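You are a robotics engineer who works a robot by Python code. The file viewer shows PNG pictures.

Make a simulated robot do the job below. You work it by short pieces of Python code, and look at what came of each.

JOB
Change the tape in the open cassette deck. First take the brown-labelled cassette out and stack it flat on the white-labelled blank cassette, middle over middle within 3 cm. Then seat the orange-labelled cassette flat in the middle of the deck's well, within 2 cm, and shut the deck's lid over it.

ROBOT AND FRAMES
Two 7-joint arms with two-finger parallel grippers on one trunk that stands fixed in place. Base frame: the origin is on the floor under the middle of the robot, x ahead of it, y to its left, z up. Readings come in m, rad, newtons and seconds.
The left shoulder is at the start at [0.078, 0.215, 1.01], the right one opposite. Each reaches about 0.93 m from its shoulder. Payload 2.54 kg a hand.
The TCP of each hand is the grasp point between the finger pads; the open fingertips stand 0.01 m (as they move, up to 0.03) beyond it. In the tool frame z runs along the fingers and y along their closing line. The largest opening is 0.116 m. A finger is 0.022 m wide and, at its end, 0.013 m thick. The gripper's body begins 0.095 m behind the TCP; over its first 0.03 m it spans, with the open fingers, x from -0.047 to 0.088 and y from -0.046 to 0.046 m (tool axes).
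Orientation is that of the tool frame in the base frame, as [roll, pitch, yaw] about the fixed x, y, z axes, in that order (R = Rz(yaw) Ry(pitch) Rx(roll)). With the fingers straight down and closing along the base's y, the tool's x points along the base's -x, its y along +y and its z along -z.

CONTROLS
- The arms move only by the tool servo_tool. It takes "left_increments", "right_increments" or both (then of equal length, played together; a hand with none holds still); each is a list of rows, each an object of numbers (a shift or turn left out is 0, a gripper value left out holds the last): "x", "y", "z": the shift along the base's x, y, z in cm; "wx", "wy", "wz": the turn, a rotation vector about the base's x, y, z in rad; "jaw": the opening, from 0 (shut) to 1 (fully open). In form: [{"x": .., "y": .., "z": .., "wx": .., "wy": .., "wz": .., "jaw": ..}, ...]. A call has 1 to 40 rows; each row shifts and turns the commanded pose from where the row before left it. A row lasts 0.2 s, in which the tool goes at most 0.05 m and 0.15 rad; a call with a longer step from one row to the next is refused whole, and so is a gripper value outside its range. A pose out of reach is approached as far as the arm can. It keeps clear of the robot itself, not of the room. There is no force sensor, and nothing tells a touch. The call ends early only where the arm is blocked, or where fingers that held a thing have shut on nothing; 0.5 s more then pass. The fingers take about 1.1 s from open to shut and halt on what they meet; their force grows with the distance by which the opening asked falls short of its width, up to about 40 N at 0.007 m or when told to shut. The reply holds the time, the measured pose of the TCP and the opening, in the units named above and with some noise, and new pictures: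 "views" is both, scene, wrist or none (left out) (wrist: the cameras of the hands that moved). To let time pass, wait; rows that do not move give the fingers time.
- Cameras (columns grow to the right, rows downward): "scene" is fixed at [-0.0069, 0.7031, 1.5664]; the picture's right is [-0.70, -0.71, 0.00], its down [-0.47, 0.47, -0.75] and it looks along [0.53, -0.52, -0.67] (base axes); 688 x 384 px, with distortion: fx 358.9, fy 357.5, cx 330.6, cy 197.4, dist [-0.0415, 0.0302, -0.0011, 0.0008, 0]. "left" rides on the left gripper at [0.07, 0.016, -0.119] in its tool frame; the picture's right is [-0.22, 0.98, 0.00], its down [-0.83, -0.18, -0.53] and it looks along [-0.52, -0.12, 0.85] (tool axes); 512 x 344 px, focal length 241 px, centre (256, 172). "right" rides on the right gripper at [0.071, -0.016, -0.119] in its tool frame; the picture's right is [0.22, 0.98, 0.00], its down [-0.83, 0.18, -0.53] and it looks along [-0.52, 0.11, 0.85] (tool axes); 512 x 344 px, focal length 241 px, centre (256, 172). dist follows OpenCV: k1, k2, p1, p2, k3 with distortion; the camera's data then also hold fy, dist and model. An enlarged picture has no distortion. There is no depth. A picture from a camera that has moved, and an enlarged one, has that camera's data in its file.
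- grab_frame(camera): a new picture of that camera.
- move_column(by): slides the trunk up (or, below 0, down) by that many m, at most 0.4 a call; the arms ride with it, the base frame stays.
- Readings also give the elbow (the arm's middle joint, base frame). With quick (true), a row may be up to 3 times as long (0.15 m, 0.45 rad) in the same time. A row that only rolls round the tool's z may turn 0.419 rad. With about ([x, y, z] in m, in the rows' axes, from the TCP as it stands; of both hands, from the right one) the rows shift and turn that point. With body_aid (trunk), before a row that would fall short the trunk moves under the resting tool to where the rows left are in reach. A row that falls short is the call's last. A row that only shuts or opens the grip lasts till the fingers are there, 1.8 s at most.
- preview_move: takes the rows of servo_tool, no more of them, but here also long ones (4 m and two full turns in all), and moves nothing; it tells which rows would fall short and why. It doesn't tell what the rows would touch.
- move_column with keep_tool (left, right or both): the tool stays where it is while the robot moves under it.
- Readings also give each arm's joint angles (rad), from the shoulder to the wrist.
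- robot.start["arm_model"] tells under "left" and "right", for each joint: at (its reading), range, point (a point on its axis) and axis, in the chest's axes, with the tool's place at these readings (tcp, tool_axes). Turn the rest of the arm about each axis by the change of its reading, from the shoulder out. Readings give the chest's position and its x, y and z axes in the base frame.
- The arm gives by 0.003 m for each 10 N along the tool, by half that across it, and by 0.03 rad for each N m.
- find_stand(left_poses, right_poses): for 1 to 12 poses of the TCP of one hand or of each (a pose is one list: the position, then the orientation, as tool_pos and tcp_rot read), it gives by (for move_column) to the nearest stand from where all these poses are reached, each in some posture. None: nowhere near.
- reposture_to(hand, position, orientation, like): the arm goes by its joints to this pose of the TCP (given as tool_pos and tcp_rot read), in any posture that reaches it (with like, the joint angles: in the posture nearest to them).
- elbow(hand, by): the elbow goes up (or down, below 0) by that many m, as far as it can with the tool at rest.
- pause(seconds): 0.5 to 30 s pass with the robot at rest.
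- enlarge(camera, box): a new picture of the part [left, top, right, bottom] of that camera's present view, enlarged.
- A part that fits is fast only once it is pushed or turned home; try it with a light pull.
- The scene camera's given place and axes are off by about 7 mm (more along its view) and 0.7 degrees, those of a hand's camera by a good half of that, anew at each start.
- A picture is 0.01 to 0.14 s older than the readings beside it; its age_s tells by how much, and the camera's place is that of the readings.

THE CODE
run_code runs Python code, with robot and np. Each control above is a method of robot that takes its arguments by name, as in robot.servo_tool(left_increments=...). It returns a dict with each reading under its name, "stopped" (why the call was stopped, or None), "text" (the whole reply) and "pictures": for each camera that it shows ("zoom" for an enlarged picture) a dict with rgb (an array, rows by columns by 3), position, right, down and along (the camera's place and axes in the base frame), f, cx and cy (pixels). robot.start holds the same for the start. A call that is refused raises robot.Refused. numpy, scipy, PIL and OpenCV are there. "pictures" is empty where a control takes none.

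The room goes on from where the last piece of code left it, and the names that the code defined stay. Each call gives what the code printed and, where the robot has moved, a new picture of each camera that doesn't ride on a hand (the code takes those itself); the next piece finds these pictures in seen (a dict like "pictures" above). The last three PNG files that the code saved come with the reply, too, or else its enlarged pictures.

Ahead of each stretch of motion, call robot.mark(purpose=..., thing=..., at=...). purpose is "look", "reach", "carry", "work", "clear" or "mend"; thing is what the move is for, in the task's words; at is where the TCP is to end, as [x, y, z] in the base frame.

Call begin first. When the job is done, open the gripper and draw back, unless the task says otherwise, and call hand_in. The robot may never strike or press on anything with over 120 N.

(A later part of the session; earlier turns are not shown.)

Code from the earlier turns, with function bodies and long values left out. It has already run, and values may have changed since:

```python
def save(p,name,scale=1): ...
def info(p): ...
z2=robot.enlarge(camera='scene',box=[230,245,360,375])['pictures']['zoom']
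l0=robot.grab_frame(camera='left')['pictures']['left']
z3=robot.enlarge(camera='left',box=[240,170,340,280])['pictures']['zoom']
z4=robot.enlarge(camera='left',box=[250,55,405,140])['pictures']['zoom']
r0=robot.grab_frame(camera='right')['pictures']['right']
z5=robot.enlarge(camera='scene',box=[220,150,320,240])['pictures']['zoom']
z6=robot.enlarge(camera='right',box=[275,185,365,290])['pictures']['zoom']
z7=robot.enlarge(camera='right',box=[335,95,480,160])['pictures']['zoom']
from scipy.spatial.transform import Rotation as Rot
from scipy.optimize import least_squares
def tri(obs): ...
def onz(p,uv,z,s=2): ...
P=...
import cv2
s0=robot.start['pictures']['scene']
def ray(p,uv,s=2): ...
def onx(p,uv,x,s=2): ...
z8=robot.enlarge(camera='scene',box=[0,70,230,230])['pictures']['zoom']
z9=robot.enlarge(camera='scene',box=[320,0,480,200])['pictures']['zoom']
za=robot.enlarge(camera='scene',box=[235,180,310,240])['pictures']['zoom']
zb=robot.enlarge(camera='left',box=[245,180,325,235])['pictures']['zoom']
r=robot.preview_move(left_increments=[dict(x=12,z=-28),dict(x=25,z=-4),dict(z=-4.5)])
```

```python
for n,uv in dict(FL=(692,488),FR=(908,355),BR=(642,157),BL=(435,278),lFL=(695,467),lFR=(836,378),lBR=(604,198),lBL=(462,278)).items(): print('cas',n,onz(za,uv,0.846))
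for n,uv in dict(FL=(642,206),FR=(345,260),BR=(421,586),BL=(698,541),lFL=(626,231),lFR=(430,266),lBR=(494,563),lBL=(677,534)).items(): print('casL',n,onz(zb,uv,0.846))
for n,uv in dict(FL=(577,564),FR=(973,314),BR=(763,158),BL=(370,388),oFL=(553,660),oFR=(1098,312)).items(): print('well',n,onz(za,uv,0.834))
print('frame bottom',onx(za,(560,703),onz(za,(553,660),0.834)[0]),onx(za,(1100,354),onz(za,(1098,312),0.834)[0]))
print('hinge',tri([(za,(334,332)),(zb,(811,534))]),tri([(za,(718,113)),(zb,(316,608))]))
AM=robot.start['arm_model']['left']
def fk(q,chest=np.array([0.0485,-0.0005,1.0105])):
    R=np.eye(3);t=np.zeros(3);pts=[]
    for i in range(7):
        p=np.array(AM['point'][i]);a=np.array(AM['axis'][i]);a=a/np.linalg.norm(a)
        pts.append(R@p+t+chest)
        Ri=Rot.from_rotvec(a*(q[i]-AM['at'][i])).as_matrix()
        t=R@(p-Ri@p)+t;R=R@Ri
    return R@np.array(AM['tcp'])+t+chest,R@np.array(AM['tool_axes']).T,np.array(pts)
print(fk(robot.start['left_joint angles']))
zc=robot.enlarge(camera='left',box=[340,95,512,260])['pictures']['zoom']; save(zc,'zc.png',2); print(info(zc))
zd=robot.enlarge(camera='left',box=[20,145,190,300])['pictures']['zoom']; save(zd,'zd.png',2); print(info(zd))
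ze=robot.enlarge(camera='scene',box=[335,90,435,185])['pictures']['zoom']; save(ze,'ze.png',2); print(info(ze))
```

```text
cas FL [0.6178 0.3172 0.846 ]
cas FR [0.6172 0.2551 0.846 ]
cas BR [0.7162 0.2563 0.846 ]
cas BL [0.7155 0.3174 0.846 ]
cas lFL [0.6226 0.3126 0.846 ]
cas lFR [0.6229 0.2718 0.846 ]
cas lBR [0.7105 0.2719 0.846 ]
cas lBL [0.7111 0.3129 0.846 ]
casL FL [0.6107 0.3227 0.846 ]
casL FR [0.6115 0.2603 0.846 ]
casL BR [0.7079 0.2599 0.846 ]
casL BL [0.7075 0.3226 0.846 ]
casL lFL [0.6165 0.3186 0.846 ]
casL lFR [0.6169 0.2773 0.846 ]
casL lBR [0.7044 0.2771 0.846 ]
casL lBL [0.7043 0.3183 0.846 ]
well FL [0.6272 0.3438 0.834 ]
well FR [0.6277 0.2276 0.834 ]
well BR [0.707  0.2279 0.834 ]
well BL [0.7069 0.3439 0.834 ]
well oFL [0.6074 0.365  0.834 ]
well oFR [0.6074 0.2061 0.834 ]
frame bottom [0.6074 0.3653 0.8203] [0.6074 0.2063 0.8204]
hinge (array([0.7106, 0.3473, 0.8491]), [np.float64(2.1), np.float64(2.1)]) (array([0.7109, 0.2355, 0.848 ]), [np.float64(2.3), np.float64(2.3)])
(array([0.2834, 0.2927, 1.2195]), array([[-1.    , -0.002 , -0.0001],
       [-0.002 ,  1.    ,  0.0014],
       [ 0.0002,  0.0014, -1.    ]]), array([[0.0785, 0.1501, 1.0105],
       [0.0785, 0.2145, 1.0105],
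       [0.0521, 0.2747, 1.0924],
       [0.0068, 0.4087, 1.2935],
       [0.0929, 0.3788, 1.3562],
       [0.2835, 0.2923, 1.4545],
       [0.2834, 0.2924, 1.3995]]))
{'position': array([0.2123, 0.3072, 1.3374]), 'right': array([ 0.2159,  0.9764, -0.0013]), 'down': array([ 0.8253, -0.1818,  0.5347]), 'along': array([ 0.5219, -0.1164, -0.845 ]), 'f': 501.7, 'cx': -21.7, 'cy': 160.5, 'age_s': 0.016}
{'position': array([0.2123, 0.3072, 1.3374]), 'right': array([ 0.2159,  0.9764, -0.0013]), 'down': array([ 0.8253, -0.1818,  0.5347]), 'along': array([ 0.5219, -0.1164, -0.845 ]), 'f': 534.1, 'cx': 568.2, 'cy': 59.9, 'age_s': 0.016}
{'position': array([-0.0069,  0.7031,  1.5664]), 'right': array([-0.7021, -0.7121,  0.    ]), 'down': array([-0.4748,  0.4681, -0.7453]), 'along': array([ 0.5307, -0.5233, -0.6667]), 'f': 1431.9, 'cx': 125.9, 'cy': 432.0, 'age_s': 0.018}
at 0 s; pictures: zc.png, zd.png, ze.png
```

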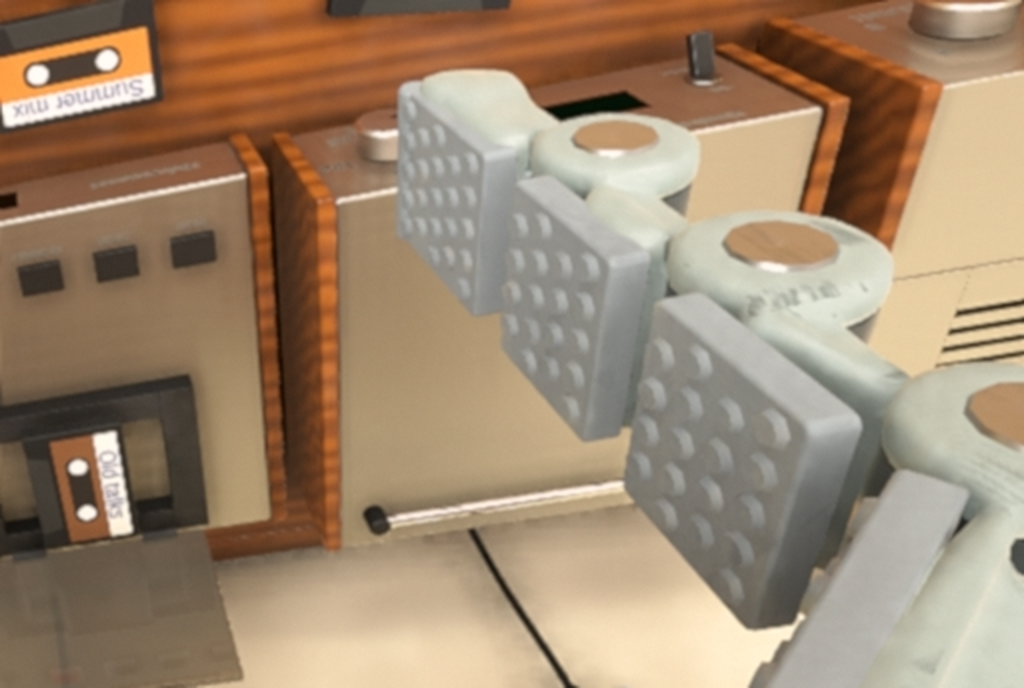

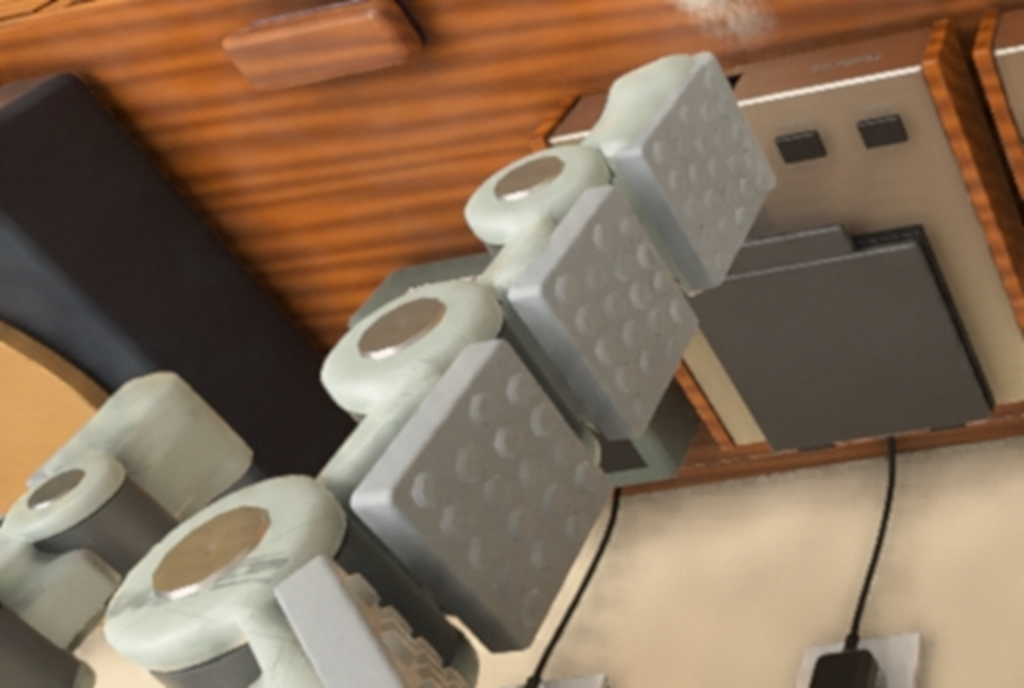

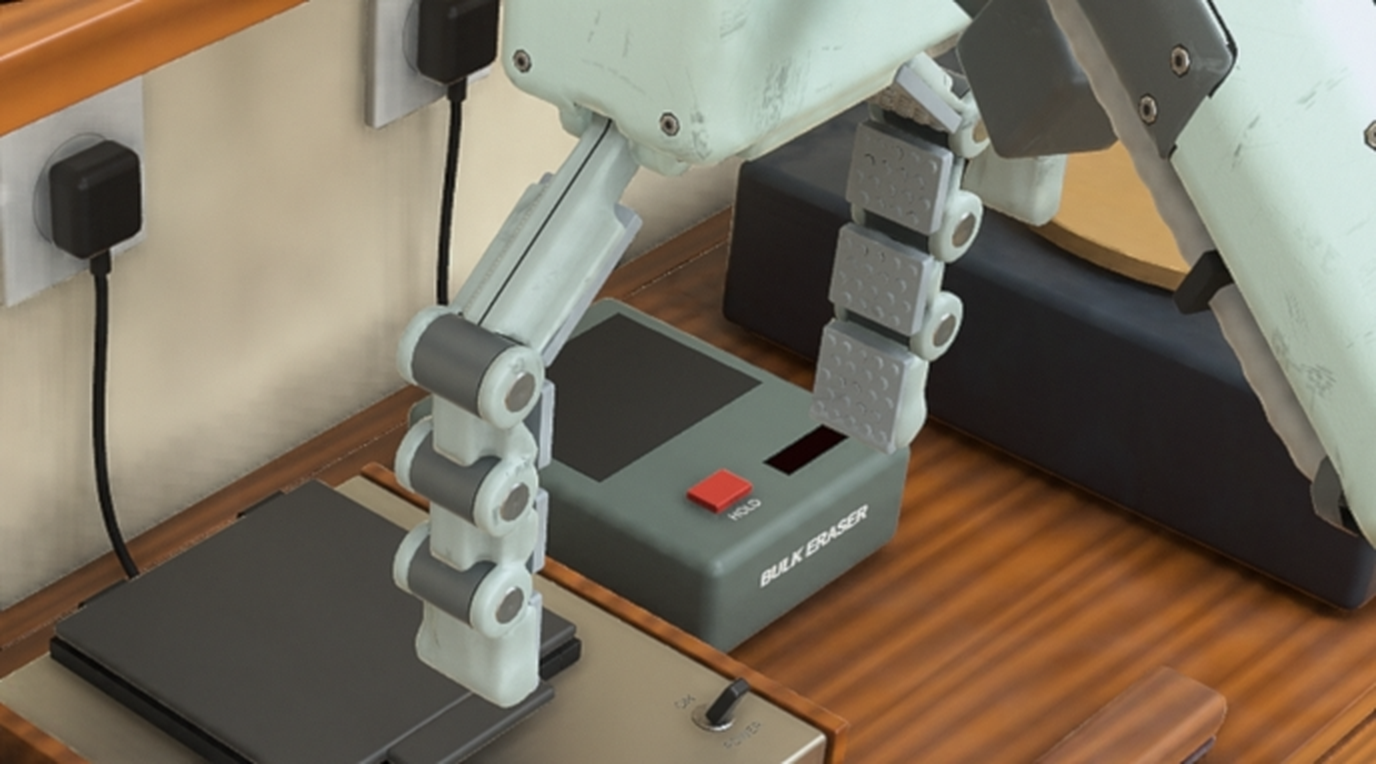

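```python
def ony(p,uv,y,s=2):
    o,d=ray(p,uv,s);return o+d*(y-o[1])/d[1]
T0=np.array([0.2833,0.2932,1.2197])
for n,uv in dict(tipN=(401,86),tipF=(399,236),topN=(486,152),topF=(474,314),p2aN=(519,182),p2bN=(611,259),p3aN=(660,303),p3bN=(809,424)).items(): print('+y',n,ony(zc,uv,T0[1]+0.058)-T0)
for n,uv in dict(tipN=(712,54),tipF=(776,184),topN=(642,152),topF=(718,287),p2aN=(615,187),p2bN=(541,288),p3aN=(503,341),p3bN=(385,497)).items(): print('-y',n,ony(zd,uv,T0[1]-0.058)-T0)
for n,uv in dict(tipN=(889,452),tipF=(810,416),topN=(905,360),topF=(826,325)).items(): print('scene -y',n,ony(ze,uv,T0[1]-0.058)-T0)
for n,o in {'+j3':[(zc,(615,135)),(ze,(511,605))],'+j2':[(zc,(781,243)),(ze,(515,501))],'-j3':[(zd,(528,176)),(ze,(944,329))],'-j2':[(zd,(401,326)),(ze,(964,230))],'-j1':[(zd,(212,549)),(ze,(982,130))],'-tipN':[(zd,(712,54)),(ze,(889,452))],'-tipF':[(zd,(776,184)),(ze,(810,416))]}.items():
    X,e=tri(o);print(n,X-T0,e)
print(onx(ze,(520,393),T0[0]-0.012)-T0,onx(ze,(515,501),T0[0]-0.012)-T0,onx(ze,(511,605),T0[0]-0.012)-T0,onx(ze,(650,130),T0[0]-0.009)-T0)
```

```text
+y tipN [-0.0189  0.058  -0.0014]
+y tipF [ 0.0021  0.058  -0.0013]
+y topN [-0.0201  0.058   0.0218]
+y topF [0.0001 0.058  0.0215]
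+y p2aN [-0.02   0.058  0.029]
+y p2bN [-0.0204  0.058   0.045 ]
+y p3aN [-0.0203  0.058   0.0518]
+y p3bN [-0.0209  0.058   0.0676]
-y tipN [-0.0147 -0.058  -0.0104]
-y tipF [ 0.0076 -0.058  -0.0104]
-y topN [-0.0149 -0.058   0.0138]
-y topF [ 0.0064 -0.058   0.0138]
-y p2aN [-0.0152 -0.058   0.0211]
-y p2bN [-0.0155 -0.058   0.0383]
-y p3aN [-0.0155 -0.058   0.0457]
-y p3bN [-0.0161 -0.058   0.0633]
scene -y tipN [-0.0136 -0.058  -0.0028]
scene -y tipF [ 0.0077 -0.058  -0.0033]
scene -y topN [-0.0136 -0.058   0.0205]
scene -y topF [ 0.0072 -0.058   0.0201]
+j3 [-0.0176  0.0707  0.0233] [np.float64(2.1), np.float64(2.1)]
+j2 [-0.0173  0.0714  0.0466] [np.float64(2.3), np.float64(2.3)]
-j3 [-0.0235 -0.0569  0.0324] [np.float64(1.3), np.float64(1.3)]
-j2 [-0.0273 -0.0511  0.0591] [np.float64(1.4), np.float64(1.4)]
-j1 [-0.005  -0.0878  0.0577] [np.float64(1.9), np.float64(1.9)]
-tipN [-0.0197 -0.0498  0.0035] [np.float64(1.1), np.float64(1.1)]
-tipF [ 0.0019 -0.0513  0.0014] [np.float64(1.4), np.float64(1.4)]
[-0.012   0.0682  0.0679] [-0.012   0.0674  0.0443] [-0.012   0.0663  0.0199] [-0.009   0.0336  0.1056]
at 0 s; pictures: none, as the robot has not moved
```

```python
from scipy.interpolate import BSpline
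R0=np.diag([-1.,1,-1])
def Rt(yaw=0,tilt=0): return Rot.from_euler('z',yaw,degrees=True).as_matrix()@Rot.from_euler('y',-tilt,degrees=True).as_matrix()@R0
cur=np.array([*T0,0,0,0.116])   # x,y,z,yaw,tilt,gap (commanded)
def path(wps,vmax=0.04,wmax=0.13,ramp=2.5,deg=2):
    C=np.array([cur]+[list(w) for w in wps],float);k=min(deg,len(C)-1)
    t=np.r_[[0]*k,np.linspace(0,1,len(C)-k+1),[1]*k]
    S=BSpline(t,C,k)(np.linspace(0,1,2001))
    return retime(S,vmax,wmax,ramp)
def retime(S,vmax=0.04,wmax=0.13,ramp=2.5):
    d=np.diff(S,axis=0)
    c=np.maximum(np.linalg.norm(d[:,:3],axis=1)/vmax,np.radians(np.linalg.norm(d[:,3:5],axis=1))/wmax)+1e-9
    s=np.r_[0,np.cumsum(c)];L=s[-1];n=1
    while True:
        i=np.arange(n);v=np.minimum(1,np.minimum(i+1,n-i)/(ramp+0.5))
        if v.sum()>=L:break
        n+=1
    ss=np.cumsum(v)/v.sum()*L
    return np.array([np.interp(ss,s,S[:,j]) for j in range(6)]).T
def rows(Q):
    out=[];p=cur
    for q in Q:
        d=(q[:3]-p[:3])*100;w=Rot.from_matrix(Rt(q[3],q[4])@Rt(p[3],p[4]).T).as_rotvec()
        r=dict(x=d[0],y=d[1],z=d[2],wx=w[0],wy=w[1],wz=w[2])
        if abs(q[5]-p[5])>1e-7:r['jaw']=min(1,max(0,q[5]/0.116))
        out.append({k:float(v) for k,v in r.items()});p=q
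    return out
LOG=[]
def go(Q,views='wrist'):
    global cur,last
    r=robot.servo_tool(left_increments=rows(Q),views=views);cur=np.array(Q[-1],float);last=r;LOG.append((cur.copy(),r))
    print('cmd',cur,'stopped',r['stopped'])
    for k in('time','left_tool_pos','left_tcp_rot','left_finger_gap','left_joint angles','left_elbow','chest position'):print(' ',k,r.get(k))
    return r
Q=path([(0.33,0.289,0.93,0,0,0.09),(0.45,0.287,0.895,0,0,0.084)],vmax=0.045)
print(Q);print(robot.preview_move(left_increments=rows(Q))['text'])
robot.mark(purpose='reach',thing='brown-labelled cassette',at=[0.664,0.286,0.857])
r1=go(Q)
print(fk(r1['left_joint angles'],np.array(r1['chest position'])))
l1=r1['pictures']['left'];save(l1,'l1.png',2)
```

```text
[[0.2856 0.293  1.2057 0.     0.     0.1147]
 [0.2907 0.2926 1.1779 0.     0.     0.1122]
 [0.2994 0.292  1.1364 0.     0.     0.1085]
 [0.3099 0.2913 1.0953 0.     0.     0.1047]
 [0.3226 0.2906 1.0548 0.     0.     0.1009]
 [0.338  0.29   1.0153 0.     0.     0.0971]
 [0.3572 0.2892 0.9775 0.     0.     0.0934]
 [0.3814 0.2885 0.9427 0.     0.     0.0898]
 [0.4121 0.2877 0.9137 0.     0.     0.0865]
 [0.4367 0.2872 0.8998 0.     0.     0.0847]
 [0.45   0.287  0.895  0.     0.     0.084 ]]
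every row is in reach
cmd [0.45  0.287 0.895 0.    0.    0.084] stopped None
  time 2.7
  left_tool_pos [0.4511, 0.2864, 0.895]
  left_tcp_rot [3.141, 0.0, -3.14]
  left_finger_gap 0.0833
  left_joint angles [-0.368, 2.293, 0.422, 2.033, -0.974, 1.253, -2.489]
  left_elbow [0.1816, 0.4709, 1.2241]
  chest position [0.0484, -0.0006, 1.0103]
(array([0.4503, 0.2864, 0.8948]), array([[-1.    , -0.0001, -0.    ],
       [-0.0001,  1.    , -0.0005],
       [ 0.0001, -0.0005, -1.    ]]), array([[0.0784, 0.15  , 1.0103],
       [0.0784, 0.2144, 1.0103],
       [0.1034, 0.2932, 1.0751],
       [0.1809, 0.4717, 1.2254],
       [0.2758, 0.4199, 1.2021],
       [0.4503, 0.2865, 1.1298],
       [0.4503, 0.2865, 1.0748]]))
at 3 s; pictures: scene, l1.png
```

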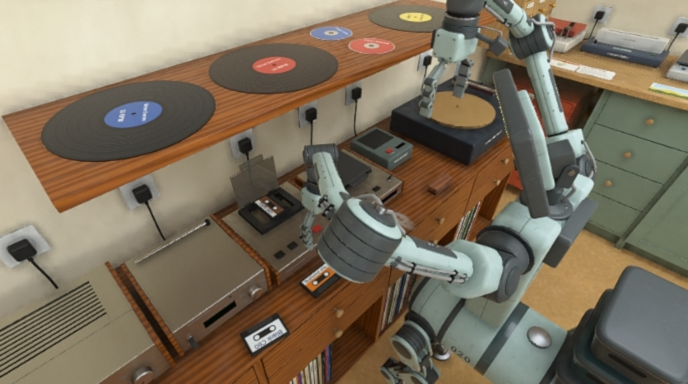

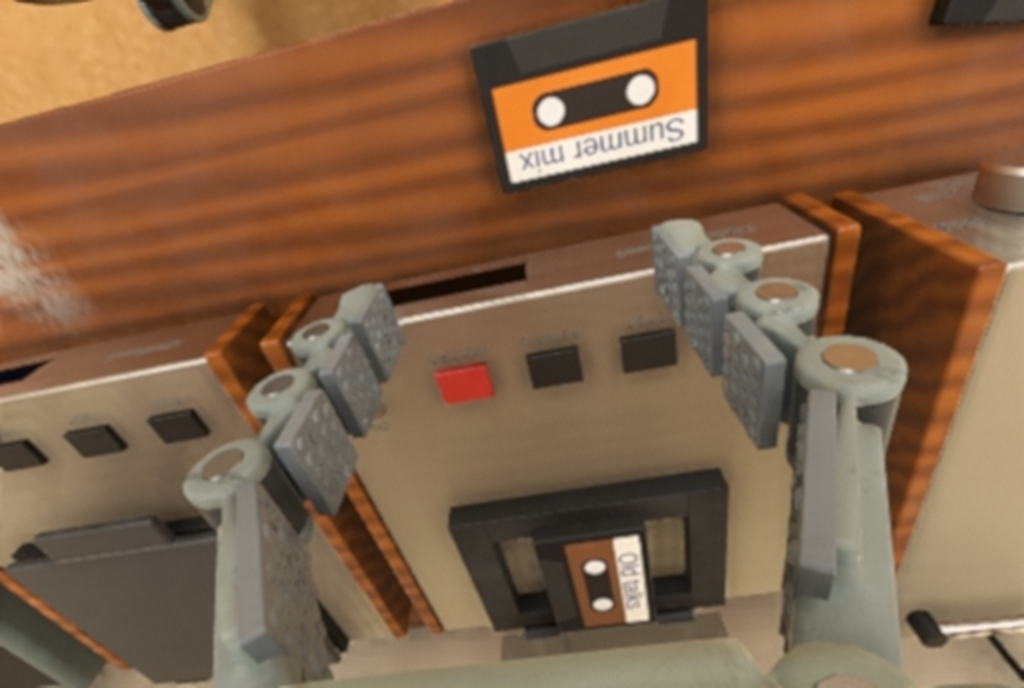

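```python
y1=robot.enlarge(camera='left',box=[225,0,370,100])['pictures']['zoom']; save(y1,'y1.png',2); print(info(y1))
y2=robot.enlarge(camera='left',box=[215,228,375,335])['pictures']['zoom']; save(y2,'y2.png',2); print(info(y2))
y3=robot.enlarge(camera='left',box=[110,80,420,270])['pictures']['zoom']; save(y3,'y3.png',2); print(info(y3))
print(info(l1))
```

```text
{'position': array([0.3796, 0.3025, 1.0129]), 'right': array([ 0.213 ,  0.9771, -0.0006]), 'down': array([ 0.8269, -0.1799,  0.5328]), 'along': array([ 0.5205, -0.114 , -0.8462]), 'f': 827.8, 'cx': 113.2, 'cy': 591.7, 'age_s': 0.016}
{'position': array([0.3796, 0.3025, 1.0129]), 'right': array([ 0.213 ,  0.9771, -0.0006]), 'down': array([ 0.8269, -0.1799,  0.5328]), 'along': array([ 0.5205, -0.114 , -0.8462]), 'f': 770.0, 'cx': 131.2, 'cy': -178.4, 'age_s': 0.016}
{'position': array([0.3796, 0.3025, 1.0129]), 'right': array([ 0.213 ,  0.9771, -0.0006]), 'down': array([ 0.8269, -0.1799,  0.5328]), 'along': array([ 0.5205, -0.114 , -0.8462]), 'f': 397.4, 'cx': 241.1, 'cy': 167.0, 'age_s': 0.016}
{'position': array([0.3796, 0.3025, 1.0129]), 'right': array([ 0.213 ,  0.9771, -0.0006]), 'down': array([ 0.8269, -0.1799,  0.5328]), 'along': array([ 0.5205, -0.114 , -0.8462]), 'f': 240.6, 'cx': 256.0, 'cy': 172.0, 'age_s': 0.016}
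at 3 s; pictures: y1.png, y2.png, y3.png
```

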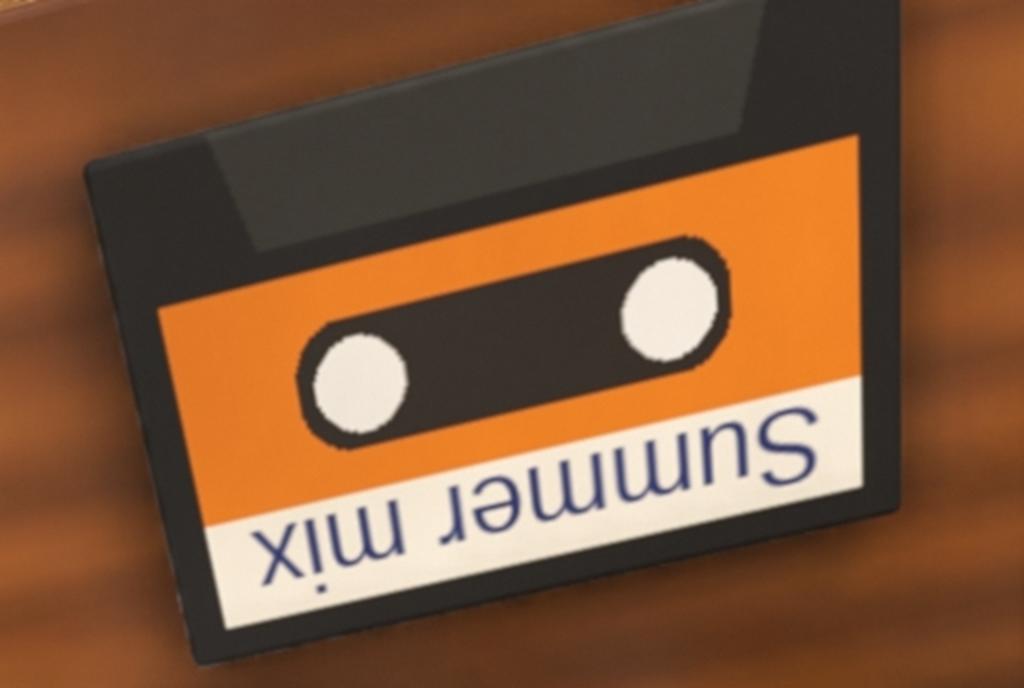

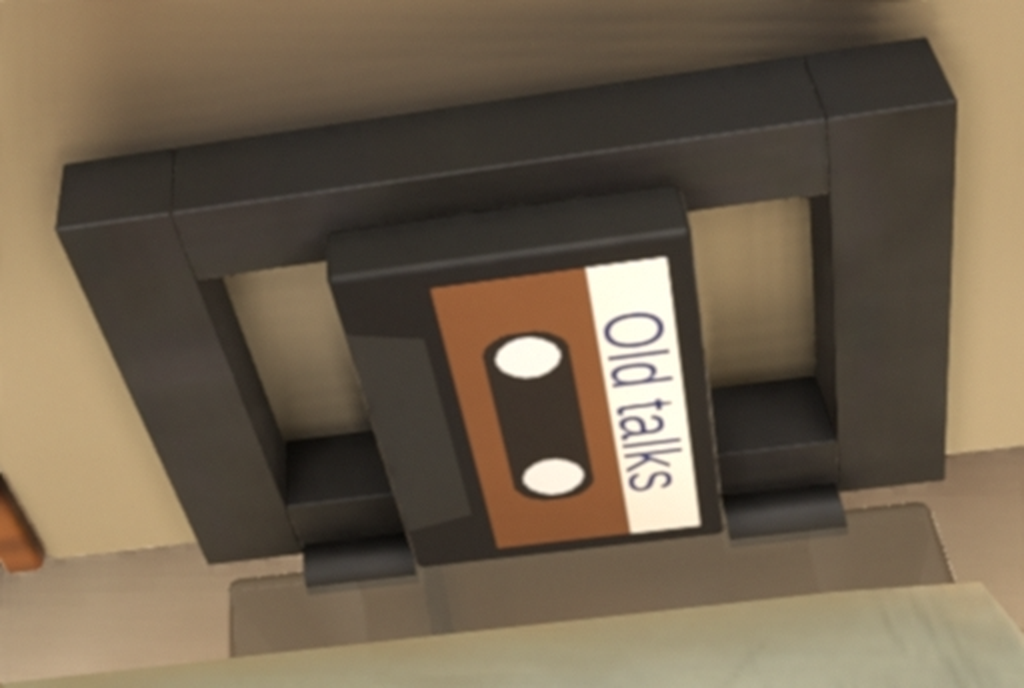

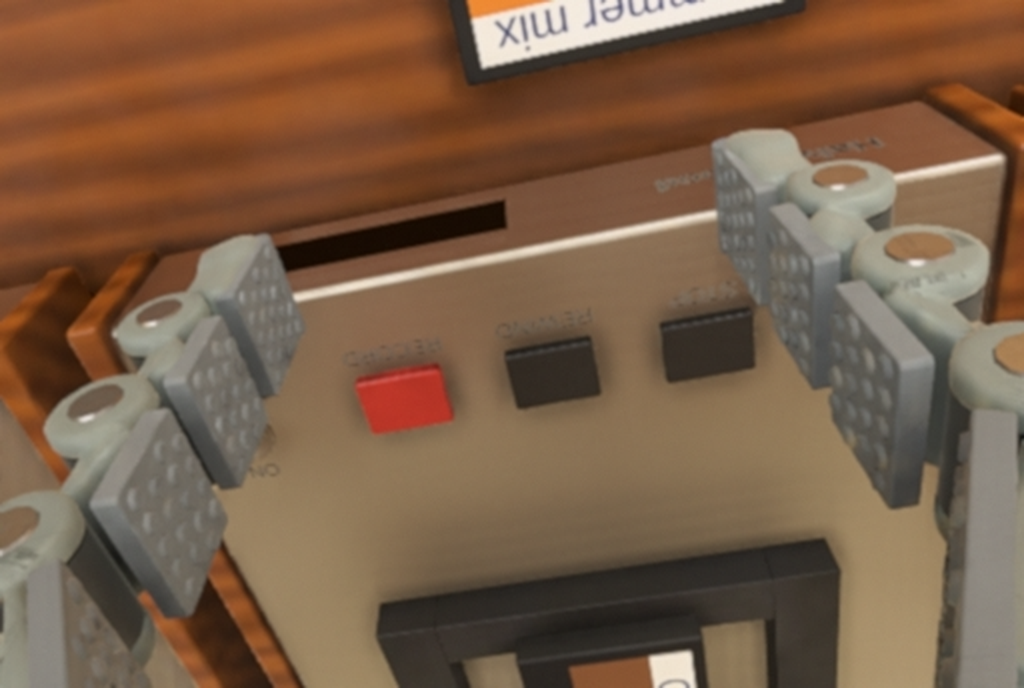

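```python
y4=robot.enlarge(camera='scene',box=[270,135,400,285])['pictures']['zoom']; save(y4,'y4.png',2); print(info(y4))
```

```text
{'position': array([-0.0069,  0.7031,  1.5664]), 'right': array([-0.7021, -0.7121,  0.    ]), 'down': array([-0.4748,  0.4681, -0.7453]), 'along': array([ 0.5307, -0.5233, -0.6667]), 'f': 907.8, 'cx': 332.8, 'cy': 158.7, 'age_s': 0.018}
at 3 s; pictures: y4.png
```

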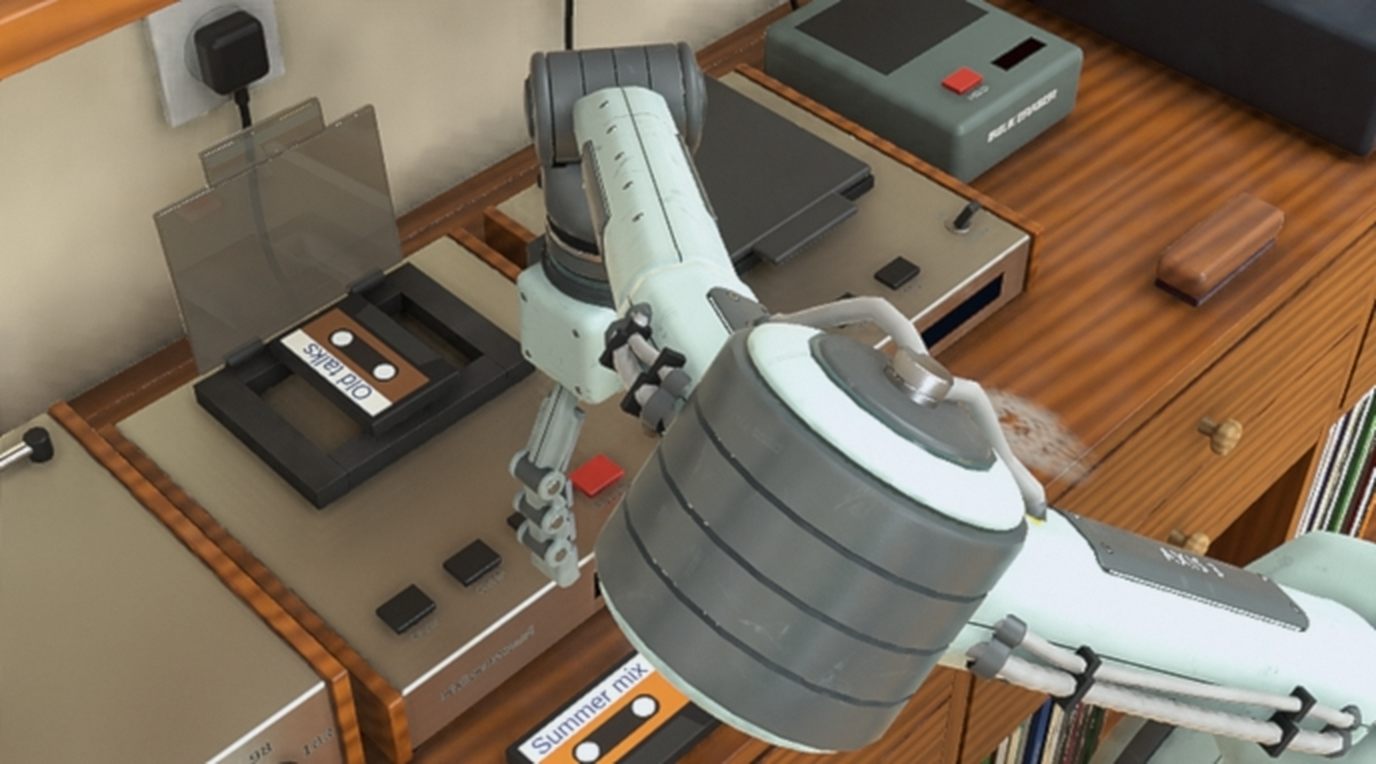

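```python
P['f_FL']=[(za,(553,660)),(zb,(858,96)),(y2,(956,100))]
P['f_FR']=[(za,(1098,312)),(zb,(112,226)),(y2,(57,232))]
P['f_BR']+=[(y2,(208,564))];P['f_BL']+=[(y2,(945,477))]
P['fb_FL']=[(za,(560,703)),(zb,(848,58)),(y2,(926,39))]
P['fb_FR']=[(za,(1100,354)),(zb,(112,186)),(y2,(66,166)),(z6,(378,47))]
P['i_FL']=[(za,(577,564)),(zb,(762,189)),(y2,(830,194))]
P['i_FR']=[(za,(973,314)),(zb,(229,279)),(y2,(198,280))]
P['i_BR']=[(za,(763,158)),(y2,(287,506))]
P['i_BL']=[(za,(370,388)),(y2,(835,440))]
for k,uv in dict(b_hubF=(528,357.5),b_hubB=(553,476.5),b_lFL=(668,257),b_lFR=(431,289),b_lBL=(701,525),b_lBR=(498,548)).items():P[k].append((y2,uv))
for k,uv in dict(o_hubR=(360.5,384),o_hubL=(669.5,310),o_lBR=(226,629),o_lBL=(863,486),o_lFR=(158,309),o_lFL=(858,134)).items():P[k].append((y1,uv))
def RC(p):
    M=np.array([p['right'],p['down'],p['along']]).T;u,_,v=np.linalg.svd(M);return u@v
def cid(p):
    if p['position'][2]>1.5:return 0
    if abs(p['position'][1]-0.0163)<0.005:return 2
    return 1
ct=np.array([0.0703,0.0157,-0.1186]);Rct=R0.T@RC(l1)
# finger marks: (picture, uv, side, xsign, name, state)
F=[]
for pic,side,st,d in [(zc,1,0,dict(tipN=(401,86),tipF=(399,236),topN=(486,152),topF=(474,314),p2aN=(519,182),p2bN=(611,259),p3aN=(660,303),p3bN=(809,424),p3aF=(626,482),j3=(615,135),j2=(781,243))),
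 (zd,-1,0,dict(tipN=(712,54),tipF=(776,184),topN=(642,152),topF=(718,287),p2aN=(615,187),p2bN=(541,288),p3aN=(503,341),p3bN=(385,497),p3aF=(613,488),j3=(528,176),j2=(401,326),j1=(212,549))),
 (y3,1,1,dict(tipN=(712,143),tipF=(719,244),topN=(756,194),p2aN=(770,208),p2bN=(818,262),p3aN=(837,286),p3bN=(906,369),j3=(839,175.5),j2=(919,246))),
 (y3,-1,1,dict(tipN=(269,235),tipF=(305,326),topN=(236,300),topF=(275,394),p2aN=(222,317),p2bN=(184,382),p3aN=(172,410),p3bN=(114,503),p3aF=(228,517),j3=(158,311.5),j2=(96,402)))]:
    for n,uv in d.items():F.append((pic,uv,side,n,st))
def proj(p,X,Rc,c):
    v=Rc.T@(X-c);return np.array([p['cx']+p['f']*v[0]/v[2],p['cy']+p['f']*v[1]/v[2]])*2
def BA(verbose=True):
    global CAL,PT,HP
    names=list(P);poses=sorted({tuple(np.round(p['position'],4)) for o in P.values() for p,_ in o if cid(p)>0})
    nst=max(f[4] for f in F)+1;fn=['tip','top','p2a','p2b','p3a','p3b','j3','j2','j1']
    def unpack(x):
        i=18;cal=x[:18].reshape(3,6);hp=x[i:i+6*len(poses)].reshape(-1,6);i+=6*len(poses)
        pts=x[i:i+3*len(names)].reshape(-1,3);i+=3*len(names)
        st=x[i:i+2*nst].reshape(-1,2);i+=2*nst
        return cal,hp,pts,st,np.r_[0,x[i:i+8]],x[i+8:]
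    def res(x):
        cal,hp,pts,st,fz,g=unpack(x);r=[]
        Rk=[Rot.from_rotvec(c[:3]).as_matrix() for c in cal];Rh=[Rot.from_rotvec(h[:3]).as_matrix() for h in hp]
        for n,X in zip(names,pts):
            for p,uv in P[n]:
                k=cid(p);Rc=p.setdefault('_R',None)
                if Rc is None:Rc=p['_R']=RC(p)
                c=p['position']+Rc@cal[k,3:];Rc=Rc@Rk[k]
                if k>0:j=poses.index(tuple(np.round(p['position'],4)));c=c+hp[j,3:];Rc=Rh[j]@Rc
                r+=list((proj(p,X,Rc,c)-uv)/(1.2 if n[0] in 'bow' else 3))
        for p,uv,side,n,s in F:
            if n[0]=='j':X=np.array([g[1],side*(st[s,0]+g[2]+(g[3]*fn[6:].index(n))),st[s,1]+fz[fn.index(n)]]);sg=2
            else:X=np.array([g[0]*(1 if n[-1]=='N' else -1),side*st[s,0],st[s,1]+fz[fn.index(n[:3])]]);sg=4
            r+=list((proj(p,X,Rct@Rk[1],ct+Rct@cal[1,3:])-uv)/sg)
        r+=list(cal[0,:3]/0.01)+list(cal[0,3:]/0.007)+list(cal[1:,:3].ravel()/0.006)+list(cal[1:,3:].ravel()/0.004)
        r+=list(hp[:,:3].ravel()/0.0015)+list(hp[:,3:].ravel()/0.0006)
        r+=[(st[s,0]-GAP[s]/2-g[4])/0.0004 for s in range(nst)]+[g[4]/0.001]
        return np.array(r)
    x0=np.r_[np.zeros(18+6*len(poses)),np.array([tri(P[n])[0] for n in names]).ravel(),np.array([[GAP[s]/2,0.015] for s in range(nst)]).ravel(),[-.023,-.03,-.047,-.055,-.07,-.027,-.05,-.075],[0.011,0.012,0.01,0,0]]
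    s=least_squares(res,x0,x_scale=0.001,loss='soft_l1',f_scale=2,max_nfev=25)
    cal,hp,pts,st,fz,g=unpack(s.x);CAL=cal;PT=dict(zip(names,pts));HP=dict(zip(poses,hp))
    sd=unpack(np.sqrt(np.diag(np.linalg.inv(s.jac.T@s.jac))))
    print('rms',np.sqrt(np.mean(s.fun**2)));print(cal);print(sd[0]);print('finger',st,sd[3],fz,g)
    if verbose:
        for n,e in zip(names,sd[2]):print(n,PT[n],e)
GAP=[0.116,0.0835]
BA()
```

```text
rms 0.5580614169902114
[[-0.0064 -0.0026  0.0014 -0.0018 -0.002  -0.0005]
 [ 0.0021  0.005   0.0033 -0.0037  0.0038  0.0061]
 [ 0.0025  0.0013  0.0002 -0.0016  0.0006 -0.0016]]
[[0.0039 0.0038 0.0027 0.0038 0.0041 0.003 ]
 [0.0026 0.0024 0.001  0.0003 0.002  0.0028]
 [0.0038 0.0034 0.0022 0.0019 0.0026 0.0027]]
finger [[0.0588 0.0102]
 [0.0429 0.0231]] [[0.0011 0.004 ]
 [0.0008 0.0042]] [ 0.     -0.0234 -0.0306 -0.0477 -0.0545 -0.0719 -0.0282 -0.0522 -0.0756] [0.0105 0.0124 0.0105 0.0003 0.0009]
b_hubF [0.6501 0.2899 0.8401] [0.0018 0.0009 0.0037]
b_hubB [0.6912 0.2899 0.8395] [0.0019 0.001  0.0037]
b_lFL [0.6254 0.3172 0.8408] [0.0018 0.0009 0.0037]
b_lFR [0.627  0.2758 0.8393] [0.0018 0.0009 0.0037]
b_lBL [0.7151 0.3172 0.8399] [0.002  0.001  0.0038]
b_lBR [0.7143 0.2758 0.8397] [0.002  0.001  0.0038]
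f_FR [0.6091 0.2112 0.83  ] [0.0023 0.0011 0.0039]
f_BR [0.7291 0.2104 0.8279] [0.0025 0.0012 0.004 ]
f_BL [0.7294 0.3698 0.8286] [0.0024 0.0012 0.0039]
f_FL [0.6102 0.3697 0.8294] [0.0019 0.001  0.0037]
lid_L [0.7395 0.3635 0.9462] [0.0024 0.0012 0.0038]
lid_R [0.739  0.2157 0.9461] [0.0025 0.0012 0.0038]
tab_L [0.7415 0.3281 0.9682] [0.0024 0.0012 0.0037]
tab_R [0.7414 0.2506 0.9674] [0.0024 0.0012 0.0037]
o_hubR [0.4146 0.3102 0.7681] [0.0015 0.0008 0.0036]
o_hubL [0.4147 0.3508 0.7682] [0.0015 0.0008 0.0036]
w_hubR [0.3915 0.5107 0.7692] [0.0016 0.001  0.0037]
w_hubL [0.3986 0.5515 0.7691] [0.0016 0.0011 0.0038]
o_lBR [0.4417 0.2861 0.7681] [0.0016 0.0008 0.0036]
o_lBL [0.4416 0.3747 0.7692] [0.0016 0.0009 0.0036]
o_lFR [0.4003 0.2862 0.7687] [0.0015 0.0008 0.0035]
o_lFL [0.4003 0.3749 0.7686] [0.0015 0.0008 0.0036]
w_lBR [0.4016 0.4847 0.7692] [0.0016 0.001  0.0037]
w_lBL [0.4166 0.5724 0.7689] [0.0017 0.0012 0.0038]
w_lFR [0.3607 0.4916 0.7691] [0.0016 0.001  0.0036]
w_lFL [0.3757 0.579  0.77  ] [0.0016 0.0012 0.0038]
fb_FL [0.6105 0.37   0.8152] [0.0019 0.001  0.0038]
fb_FR [0.6103 0.2107 0.8146] [0.002  0.0011 0.0038]
i_FL [0.6304 0.348  0.8291] [0.002  0.001  0.0038]
i_FR [0.6299 0.2323 0.8289] [0.0023 0.0011 0.0039]
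i_BR [0.71   0.2324 0.8282] [0.0028 0.0013 0.004 ]
i_BL [0.7113 0.348  0.8278] [0.0023 0.0011 0.0039]
at 3 s; pictures: none, as the robot has not moved
```

```python
def cal(p):
    k=cid(p);Rc=RC(p);q=dict(p);q['position']=p['position']+Rc@CAL[k,3:];Rc=Rc@Rot.from_rotvec(CAL[k,:3]).as_matrix()
    h=HP.get(tuple(np.round(p['position'],4)))
    if h is not None:q['position']=q['position']+h[3:];Rc=Rot.from_rotvec(h[:3]).as_matrix()@Rc
    q['right'],q['down'],q['along']=Rc.T;return q
print('socket',tri([(cal(s0),(459,275)),(cal(l0),(605,608)),(cal(r0),(624,626))]))
for x in (0.50,0.51,0.52,0.53):print(x,onx(cal(z8),(408,682),x),onx(cal(z8),(1376,255),x),onx(cal(l0),(1000,648),x),onx(cal(r0),(40,630),x))
def ik(q,p,R):
    q=np.array(q,float)
    for _ in range(20):
        a,Ra,_=fk(q);e=np.r_[p-a,0.3*Rot.from_matrix(R@Ra.T).as_rotvec()]
        if np.linalg.norm(e)<1e-5:break
        J=np.zeros((6,7))
        for i in range(7):
            d=q.copy();d[i]+=1e-5;b,Rb,_=fk(d);J[:,i]=np.r_[b-a,0.3*Rot.from_matrix(Rb@Ra.T).as_rotvec()]/1e-5
        q+=np.linalg.pinv(J)@e
    return q
def sim(Q):
    q=last['left_joint angles']
    for w in Q:
        q=ik(q,w[:3],Rt(w[3],w[4]));pts=fk(q)[2];print(w,'q',np.round(q,2),'el',np.round(pts[3],3),'wr',np.round(pts[5],3))
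Q=path([(0.60,0.290,0.892,0,0,0.084),(0.668,0.290,0.888,0,0,0.084),(0.668,0.290,0.857,0,0,0.084)],vmax=0.04,ramp=3.5)
sim(Q)
```

```text
socket (array([0.8426, 0.2884, 0.9966]), [np.float64(0.9), np.float64(0.1), np.float64(1.0)])
0.5 [0.5    0.7273 1.2289] [0.5    0.3855 1.2267] [0.5    0.4728 1.2225] [ 0.5    -0.129   1.2193]
0.51 [0.51   0.7278 1.2222] [0.51   0.3792 1.22  ] [0.51   0.4788 1.2185] [ 0.51   -0.135   1.2149]
0.52 [0.52   0.7283 1.2155] [0.52   0.3729 1.2132] [0.52   0.4849 1.2146] [ 0.52   -0.141   1.2105]
0.53 [0.53   0.7287 1.2088] [0.53   0.3666 1.2065] [0.53   0.4909 1.2106] [ 0.53   -0.147   1.2061]
[0.4599 0.2872 0.8948 0.     0.     0.084 ] q [-0.39  2.31  0.43  2.   -0.97  1.25 -2.5 ] el [0.188 0.468 1.226] wr [0.46  0.287 1.13 ]
[0.4797 0.2876 0.8944 0.     0.     0.084 ] q [-0.45  2.34  0.46  1.93 -0.96  1.25 -2.53] el [0.203 0.46  1.227] wr [0.48  0.288 1.129]
[0.5094 0.2882 0.8938 0.     0.     0.084 ] q [-0.53  2.38  0.49  1.83 -0.93  1.24 -2.58] el [0.225 0.448 1.227] wr [0.509 0.288 1.129]
[0.549  0.2889 0.8928 0.     0.     0.084 ] q [-0.63  2.44  0.53  1.68 -0.9   1.25 -2.64] el [0.255 0.432 1.222] wr [0.549 0.289 1.128]
[0.5886 0.2895 0.8917 0.     0.     0.084 ] q [-0.73  2.51  0.57  1.52 -0.87  1.27 -2.71] el [0.284 0.413 1.214] wr [0.589 0.289 1.127]
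[0.6282 0.29   0.8903 0.     0.     0.084 ] q [-0.83  2.57  0.6   1.34 -0.84  1.31 -2.78] el [0.313 0.393 1.201] wr [0.628 0.29  1.125]
[0.6566 0.29   0.8832 0.     0.     0.084 ] q [-0.92  2.63  0.63  1.2  -0.82  1.33 -2.83] el [0.335 0.377 1.186] wr [0.657 0.29  1.118]
[0.667  0.29   0.8668 0.     0.     0.084 ] q [-0.96  2.64  0.63  1.15 -0.82  1.31 -2.85] el [0.345 0.372 1.176] wr [0.667 0.29  1.102]
[0.668 0.29  0.857 0.    0.    0.084] q [-0.98  2.64  0.63  1.16 -0.82  1.29 -2.85] el [0.347 0.372 1.172] wr [0.668 0.29  1.092]
at 3 s; pictures: none, as the robot has not moved
```

```python
Q=path([(0.58,0.290,0.885,0,0,0.084),(0.668,0.290,0.882,0,0,0.084),(0.668,0.290,0.8575,0,0,0.084)],vmax=0.04,ramp=3.5)
r2=go(Q)
l2=r2['pictures']['left'];save(l2,'l2.png',2)
x1=robot.enlarge(camera='left',box=[150,70,390,240])['pictures']['zoom']; save(x1,'x1.png',2); print(info(x1))
x2=robot.enlarge(camera='scene',box=[220,150,320,240])['pictures']['zoom']; save(x2,'x2.png',2)
```

```text
cmd [0.668  0.29   0.8575 0.     0.     0.084 ] stopped None
  time 5.0
  left_tool_pos [0.6685, 0.2895, 0.8574]
  left_tcp_rot [-3.14, 0.0, -3.14]
  left_finger_gap 0.0833
  left_joint angles [-1.063, 2.564, 0.84, 1.152, -1.002, 1.382, -2.779]
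  left_elbow [0.3474, 0.3918, 1.1439]
  chest position [0.0485, -0.0005, 1.0104]
{'position': array([0.5975, 0.3041, 0.9751]), 'right': array([ 0.2137,  0.9769, -0.001 ]), 'down': array([ 0.8265, -0.1801,  0.5333]), 'along': array([ 0.5208, -0.1148, -0.8459]), 'f': 486.9, 'cx': 227.7, 'cy': 206.4, 'age_s': 0.043}
at 5 s; pictures: scene, l2.png, x1.png, x2.png
```

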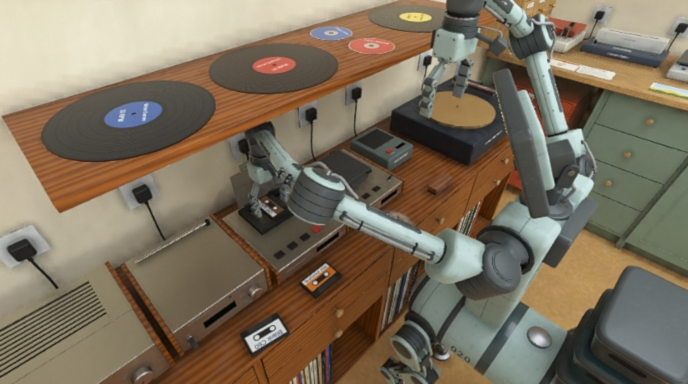

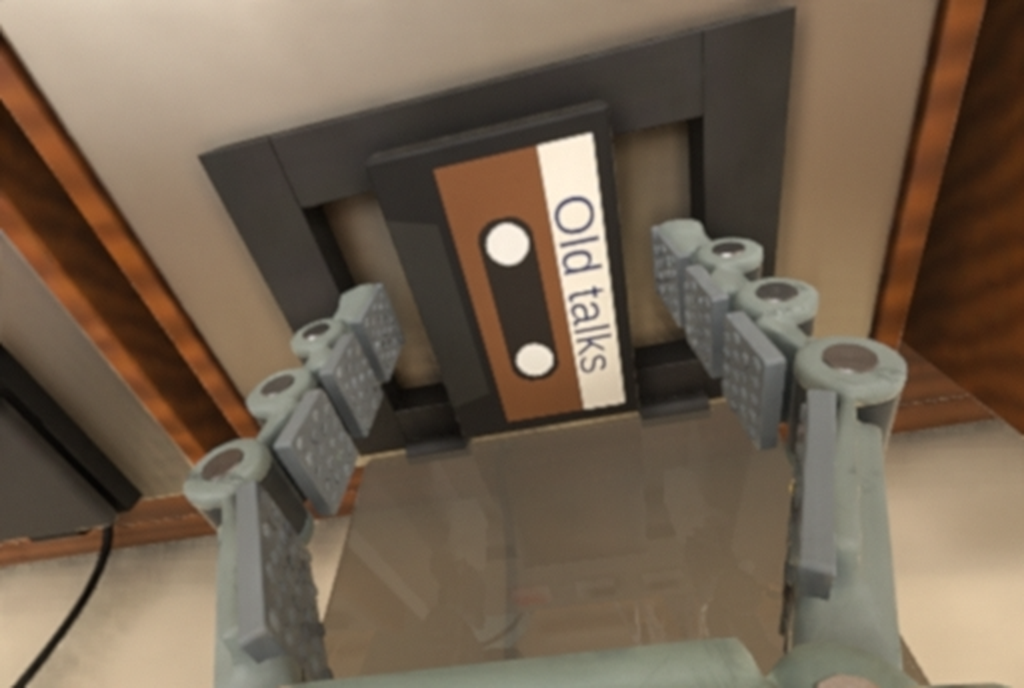

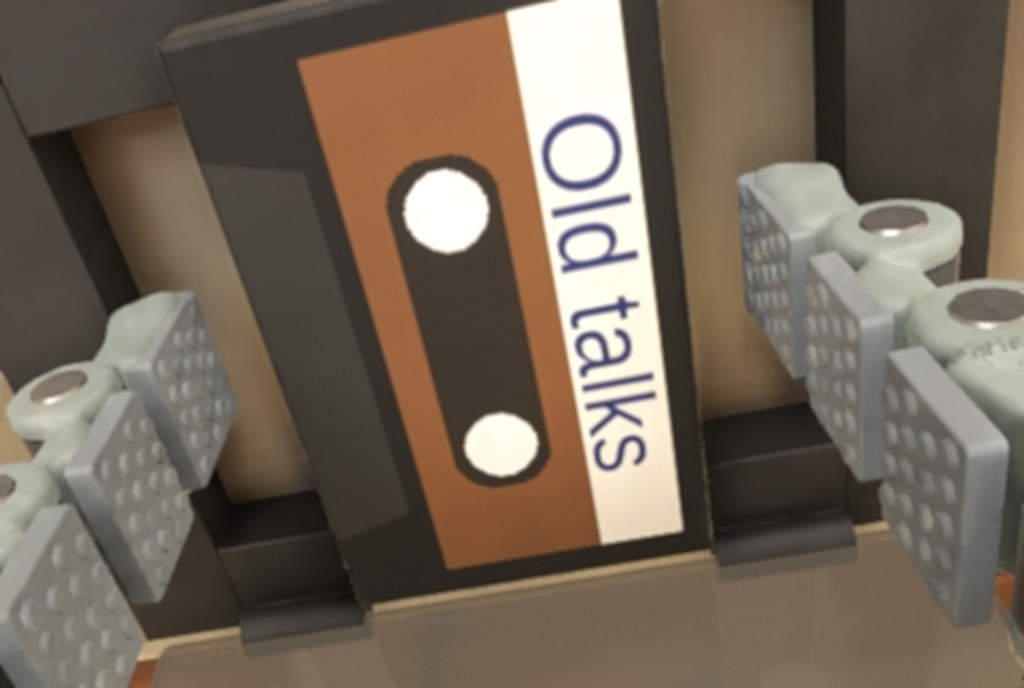

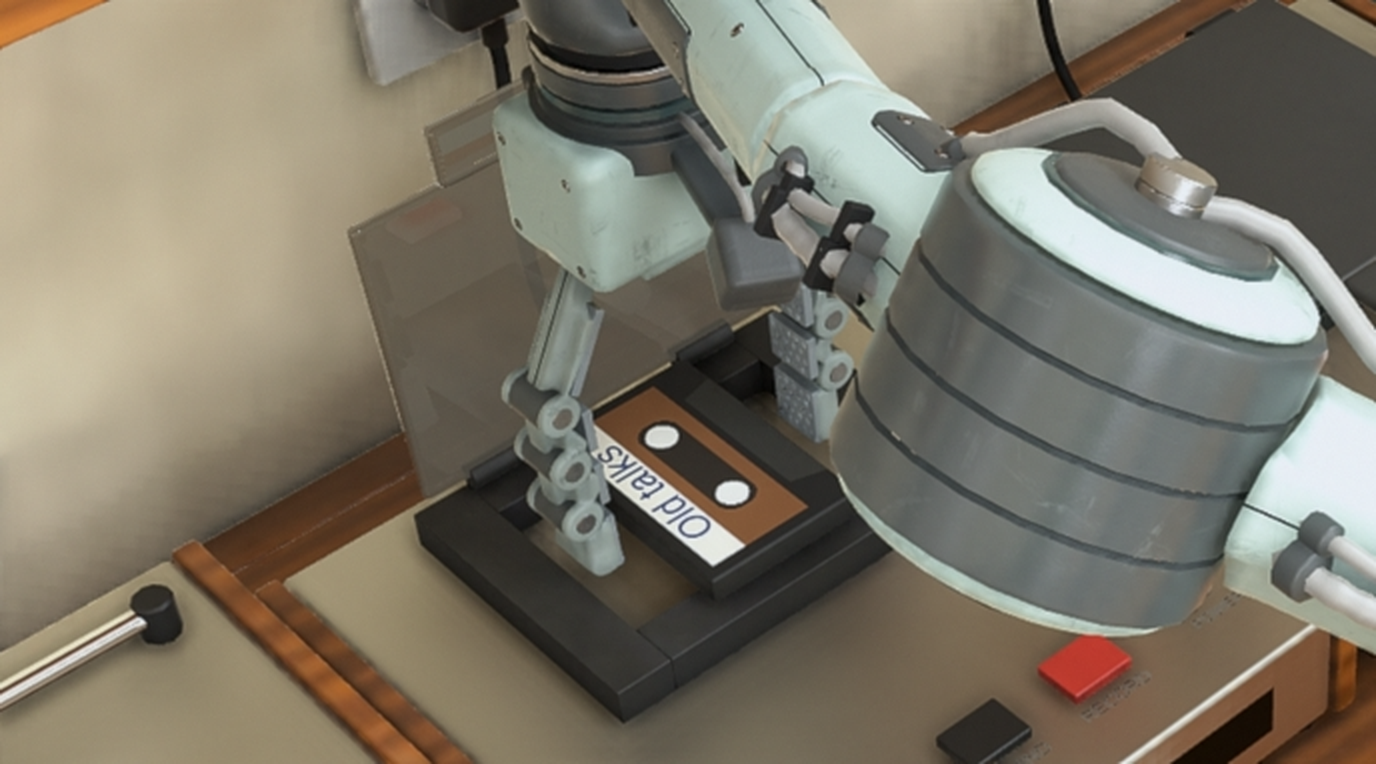

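```python
for k,uv in dict(b_hubF=(446.5,211.5),b_hubB=(501.5,445),b_lFR=(298,61),b_lBL=(683,530),b_lBR=(447,570),i_FR=(28,136),i_BR=(218,547)).items():P[k].append((x1,uv))
for k,uv in dict(b_lFL=(592.5,132),f_FR=(200,158),f_FL=(795,9),i_FL=(703,117)).items():P[k].append((l2,uv))
P['h_L']=[(za,(334,332)),(zb,(811,534)),(y2,(841,508)),(x1,(853,530))]
P['h_R']=[(za,(716,113)),(zb,(316,608)),(y2,(304,567)),(x1,(241,627))]
BA()
print('scene check of -y fingertip',ony(cal(x2),(817,442),0.2897-0.0425),ony(cal(x2),(779,416),0.2897-0.0425))
```

```text
rms 0.5699119390342632
[[-0.0041 -0.0013  0.0026 -0.0026 -0.0011  0.0001]
 [-0.0003  0.0036  0.0038 -0.0035  0.0038  0.0059]
 [ 0.0008 -0.0006  0.0004 -0.0012  0.0002 -0.0022]]
[[0.0035 0.0035 0.0025 0.0036 0.0039 0.0028]
 [0.0021 0.002  0.0009 0.0003 0.002  0.0028]
 [0.0035 0.0032 0.0022 0.0018 0.0025 0.0027]]
finger [[0.0587 0.0096]
 [0.0428 0.0224]] [[0.0011 0.004 ]
 [0.0008 0.0041]] [ 0.     -0.0233 -0.0305 -0.0475 -0.0543 -0.0716 -0.0282 -0.052  -0.0754] [0.0105 0.0124 0.0104 0.0004 0.0008]
b_hubF [0.6504 0.2888 0.8415] [0.0014 0.0006 0.0034]
b_hubB [0.6911 0.2887 0.8412] [0.0014 0.0007 0.0034]
b_lFL [0.6261 0.316  0.8418] [0.0014 0.0006 0.0034]
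b_lFR [0.6266 0.2746 0.8413] [0.0013 0.0006 0.0034]
b_lBL [0.7149 0.3158 0.8417] [0.0015 0.0007 0.0035]
b_lBR [0.7148 0.2744 0.8413] [0.0015 0.0007 0.0035]
f_FR [0.611  0.2094 0.8299] [0.0015 0.0008 0.0034]
f_BR [0.729  0.2092 0.8298] [0.0022 0.001  0.0036]
f_BL [0.7296 0.3684 0.8302] [0.002  0.0009 0.0036]
f_FL [0.6111 0.3685 0.8303] [0.0014 0.0007 0.0034]
lid_L [0.7395 0.3622 0.9477] [0.002  0.001  0.0036]
lid_R [0.7388 0.2146 0.9478] [0.0022 0.001  0.0036]
tab_L [0.7414 0.327  0.9696] [0.002  0.001  0.0035]
tab_R [0.7412 0.2495 0.969 ] [0.0021 0.001  0.0035]
o_hubR [0.4153 0.3092 0.7691] [0.0013 0.0006 0.0033]
o_hubL [0.4154 0.3498 0.7691] [0.0013 0.0007 0.0033]
w_hubR [0.3926 0.5096 0.7698] [0.0014 0.0008 0.0035]
w_hubL [0.3996 0.5503 0.7697] [0.0014 0.0009 0.0035]
o_lBR [0.4423 0.2851 0.7692] [0.0013 0.0006 0.0034]
o_lBL [0.4424 0.3736 0.7702] [0.0013 0.0007 0.0034]
o_lFR [0.401  0.2853 0.7697] [0.0013 0.0006 0.0033]
o_lFL [0.4011 0.3739 0.7694] [0.0013 0.0007 0.0033]
w_lBR [0.4025 0.4836 0.7699] [0.0014 0.0008 0.0034]
w_lBL [0.4177 0.5712 0.7696] [0.0014 0.0009 0.0035]
w_lFR [0.3617 0.4905 0.7697] [0.0014 0.0008 0.0034]
w_lFL [0.3768 0.5779 0.7706] [0.0014 0.001  0.0035]
fb_FL [0.611  0.3687 0.8165] [0.0017 0.0007 0.0035]
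fb_FR [0.6105 0.2096 0.8161] [0.0017 0.0008 0.0036]
i_FL [0.6309 0.3468 0.8304] [0.0015 0.0007 0.0034]
i_FR [0.6301 0.2311 0.8304] [0.0014 0.0008 0.0034]
i_BR [0.7098 0.2313 0.8301] [0.0019 0.001  0.0036]
i_BL [0.7115 0.3466 0.8294] [0.002  0.0009 0.0036]
h_L [0.7261 0.3457 0.8363] [0.0017 0.0008 0.0035]
h_R [0.7268 0.2313 0.8344] [0.0019 0.0009 0.0036]
scene check of -y fingertip [0.6562 0.2472 0.8345] [0.678  0.2472 0.833 ]
at 5 s; pictures: none, as the robot has not moved
```

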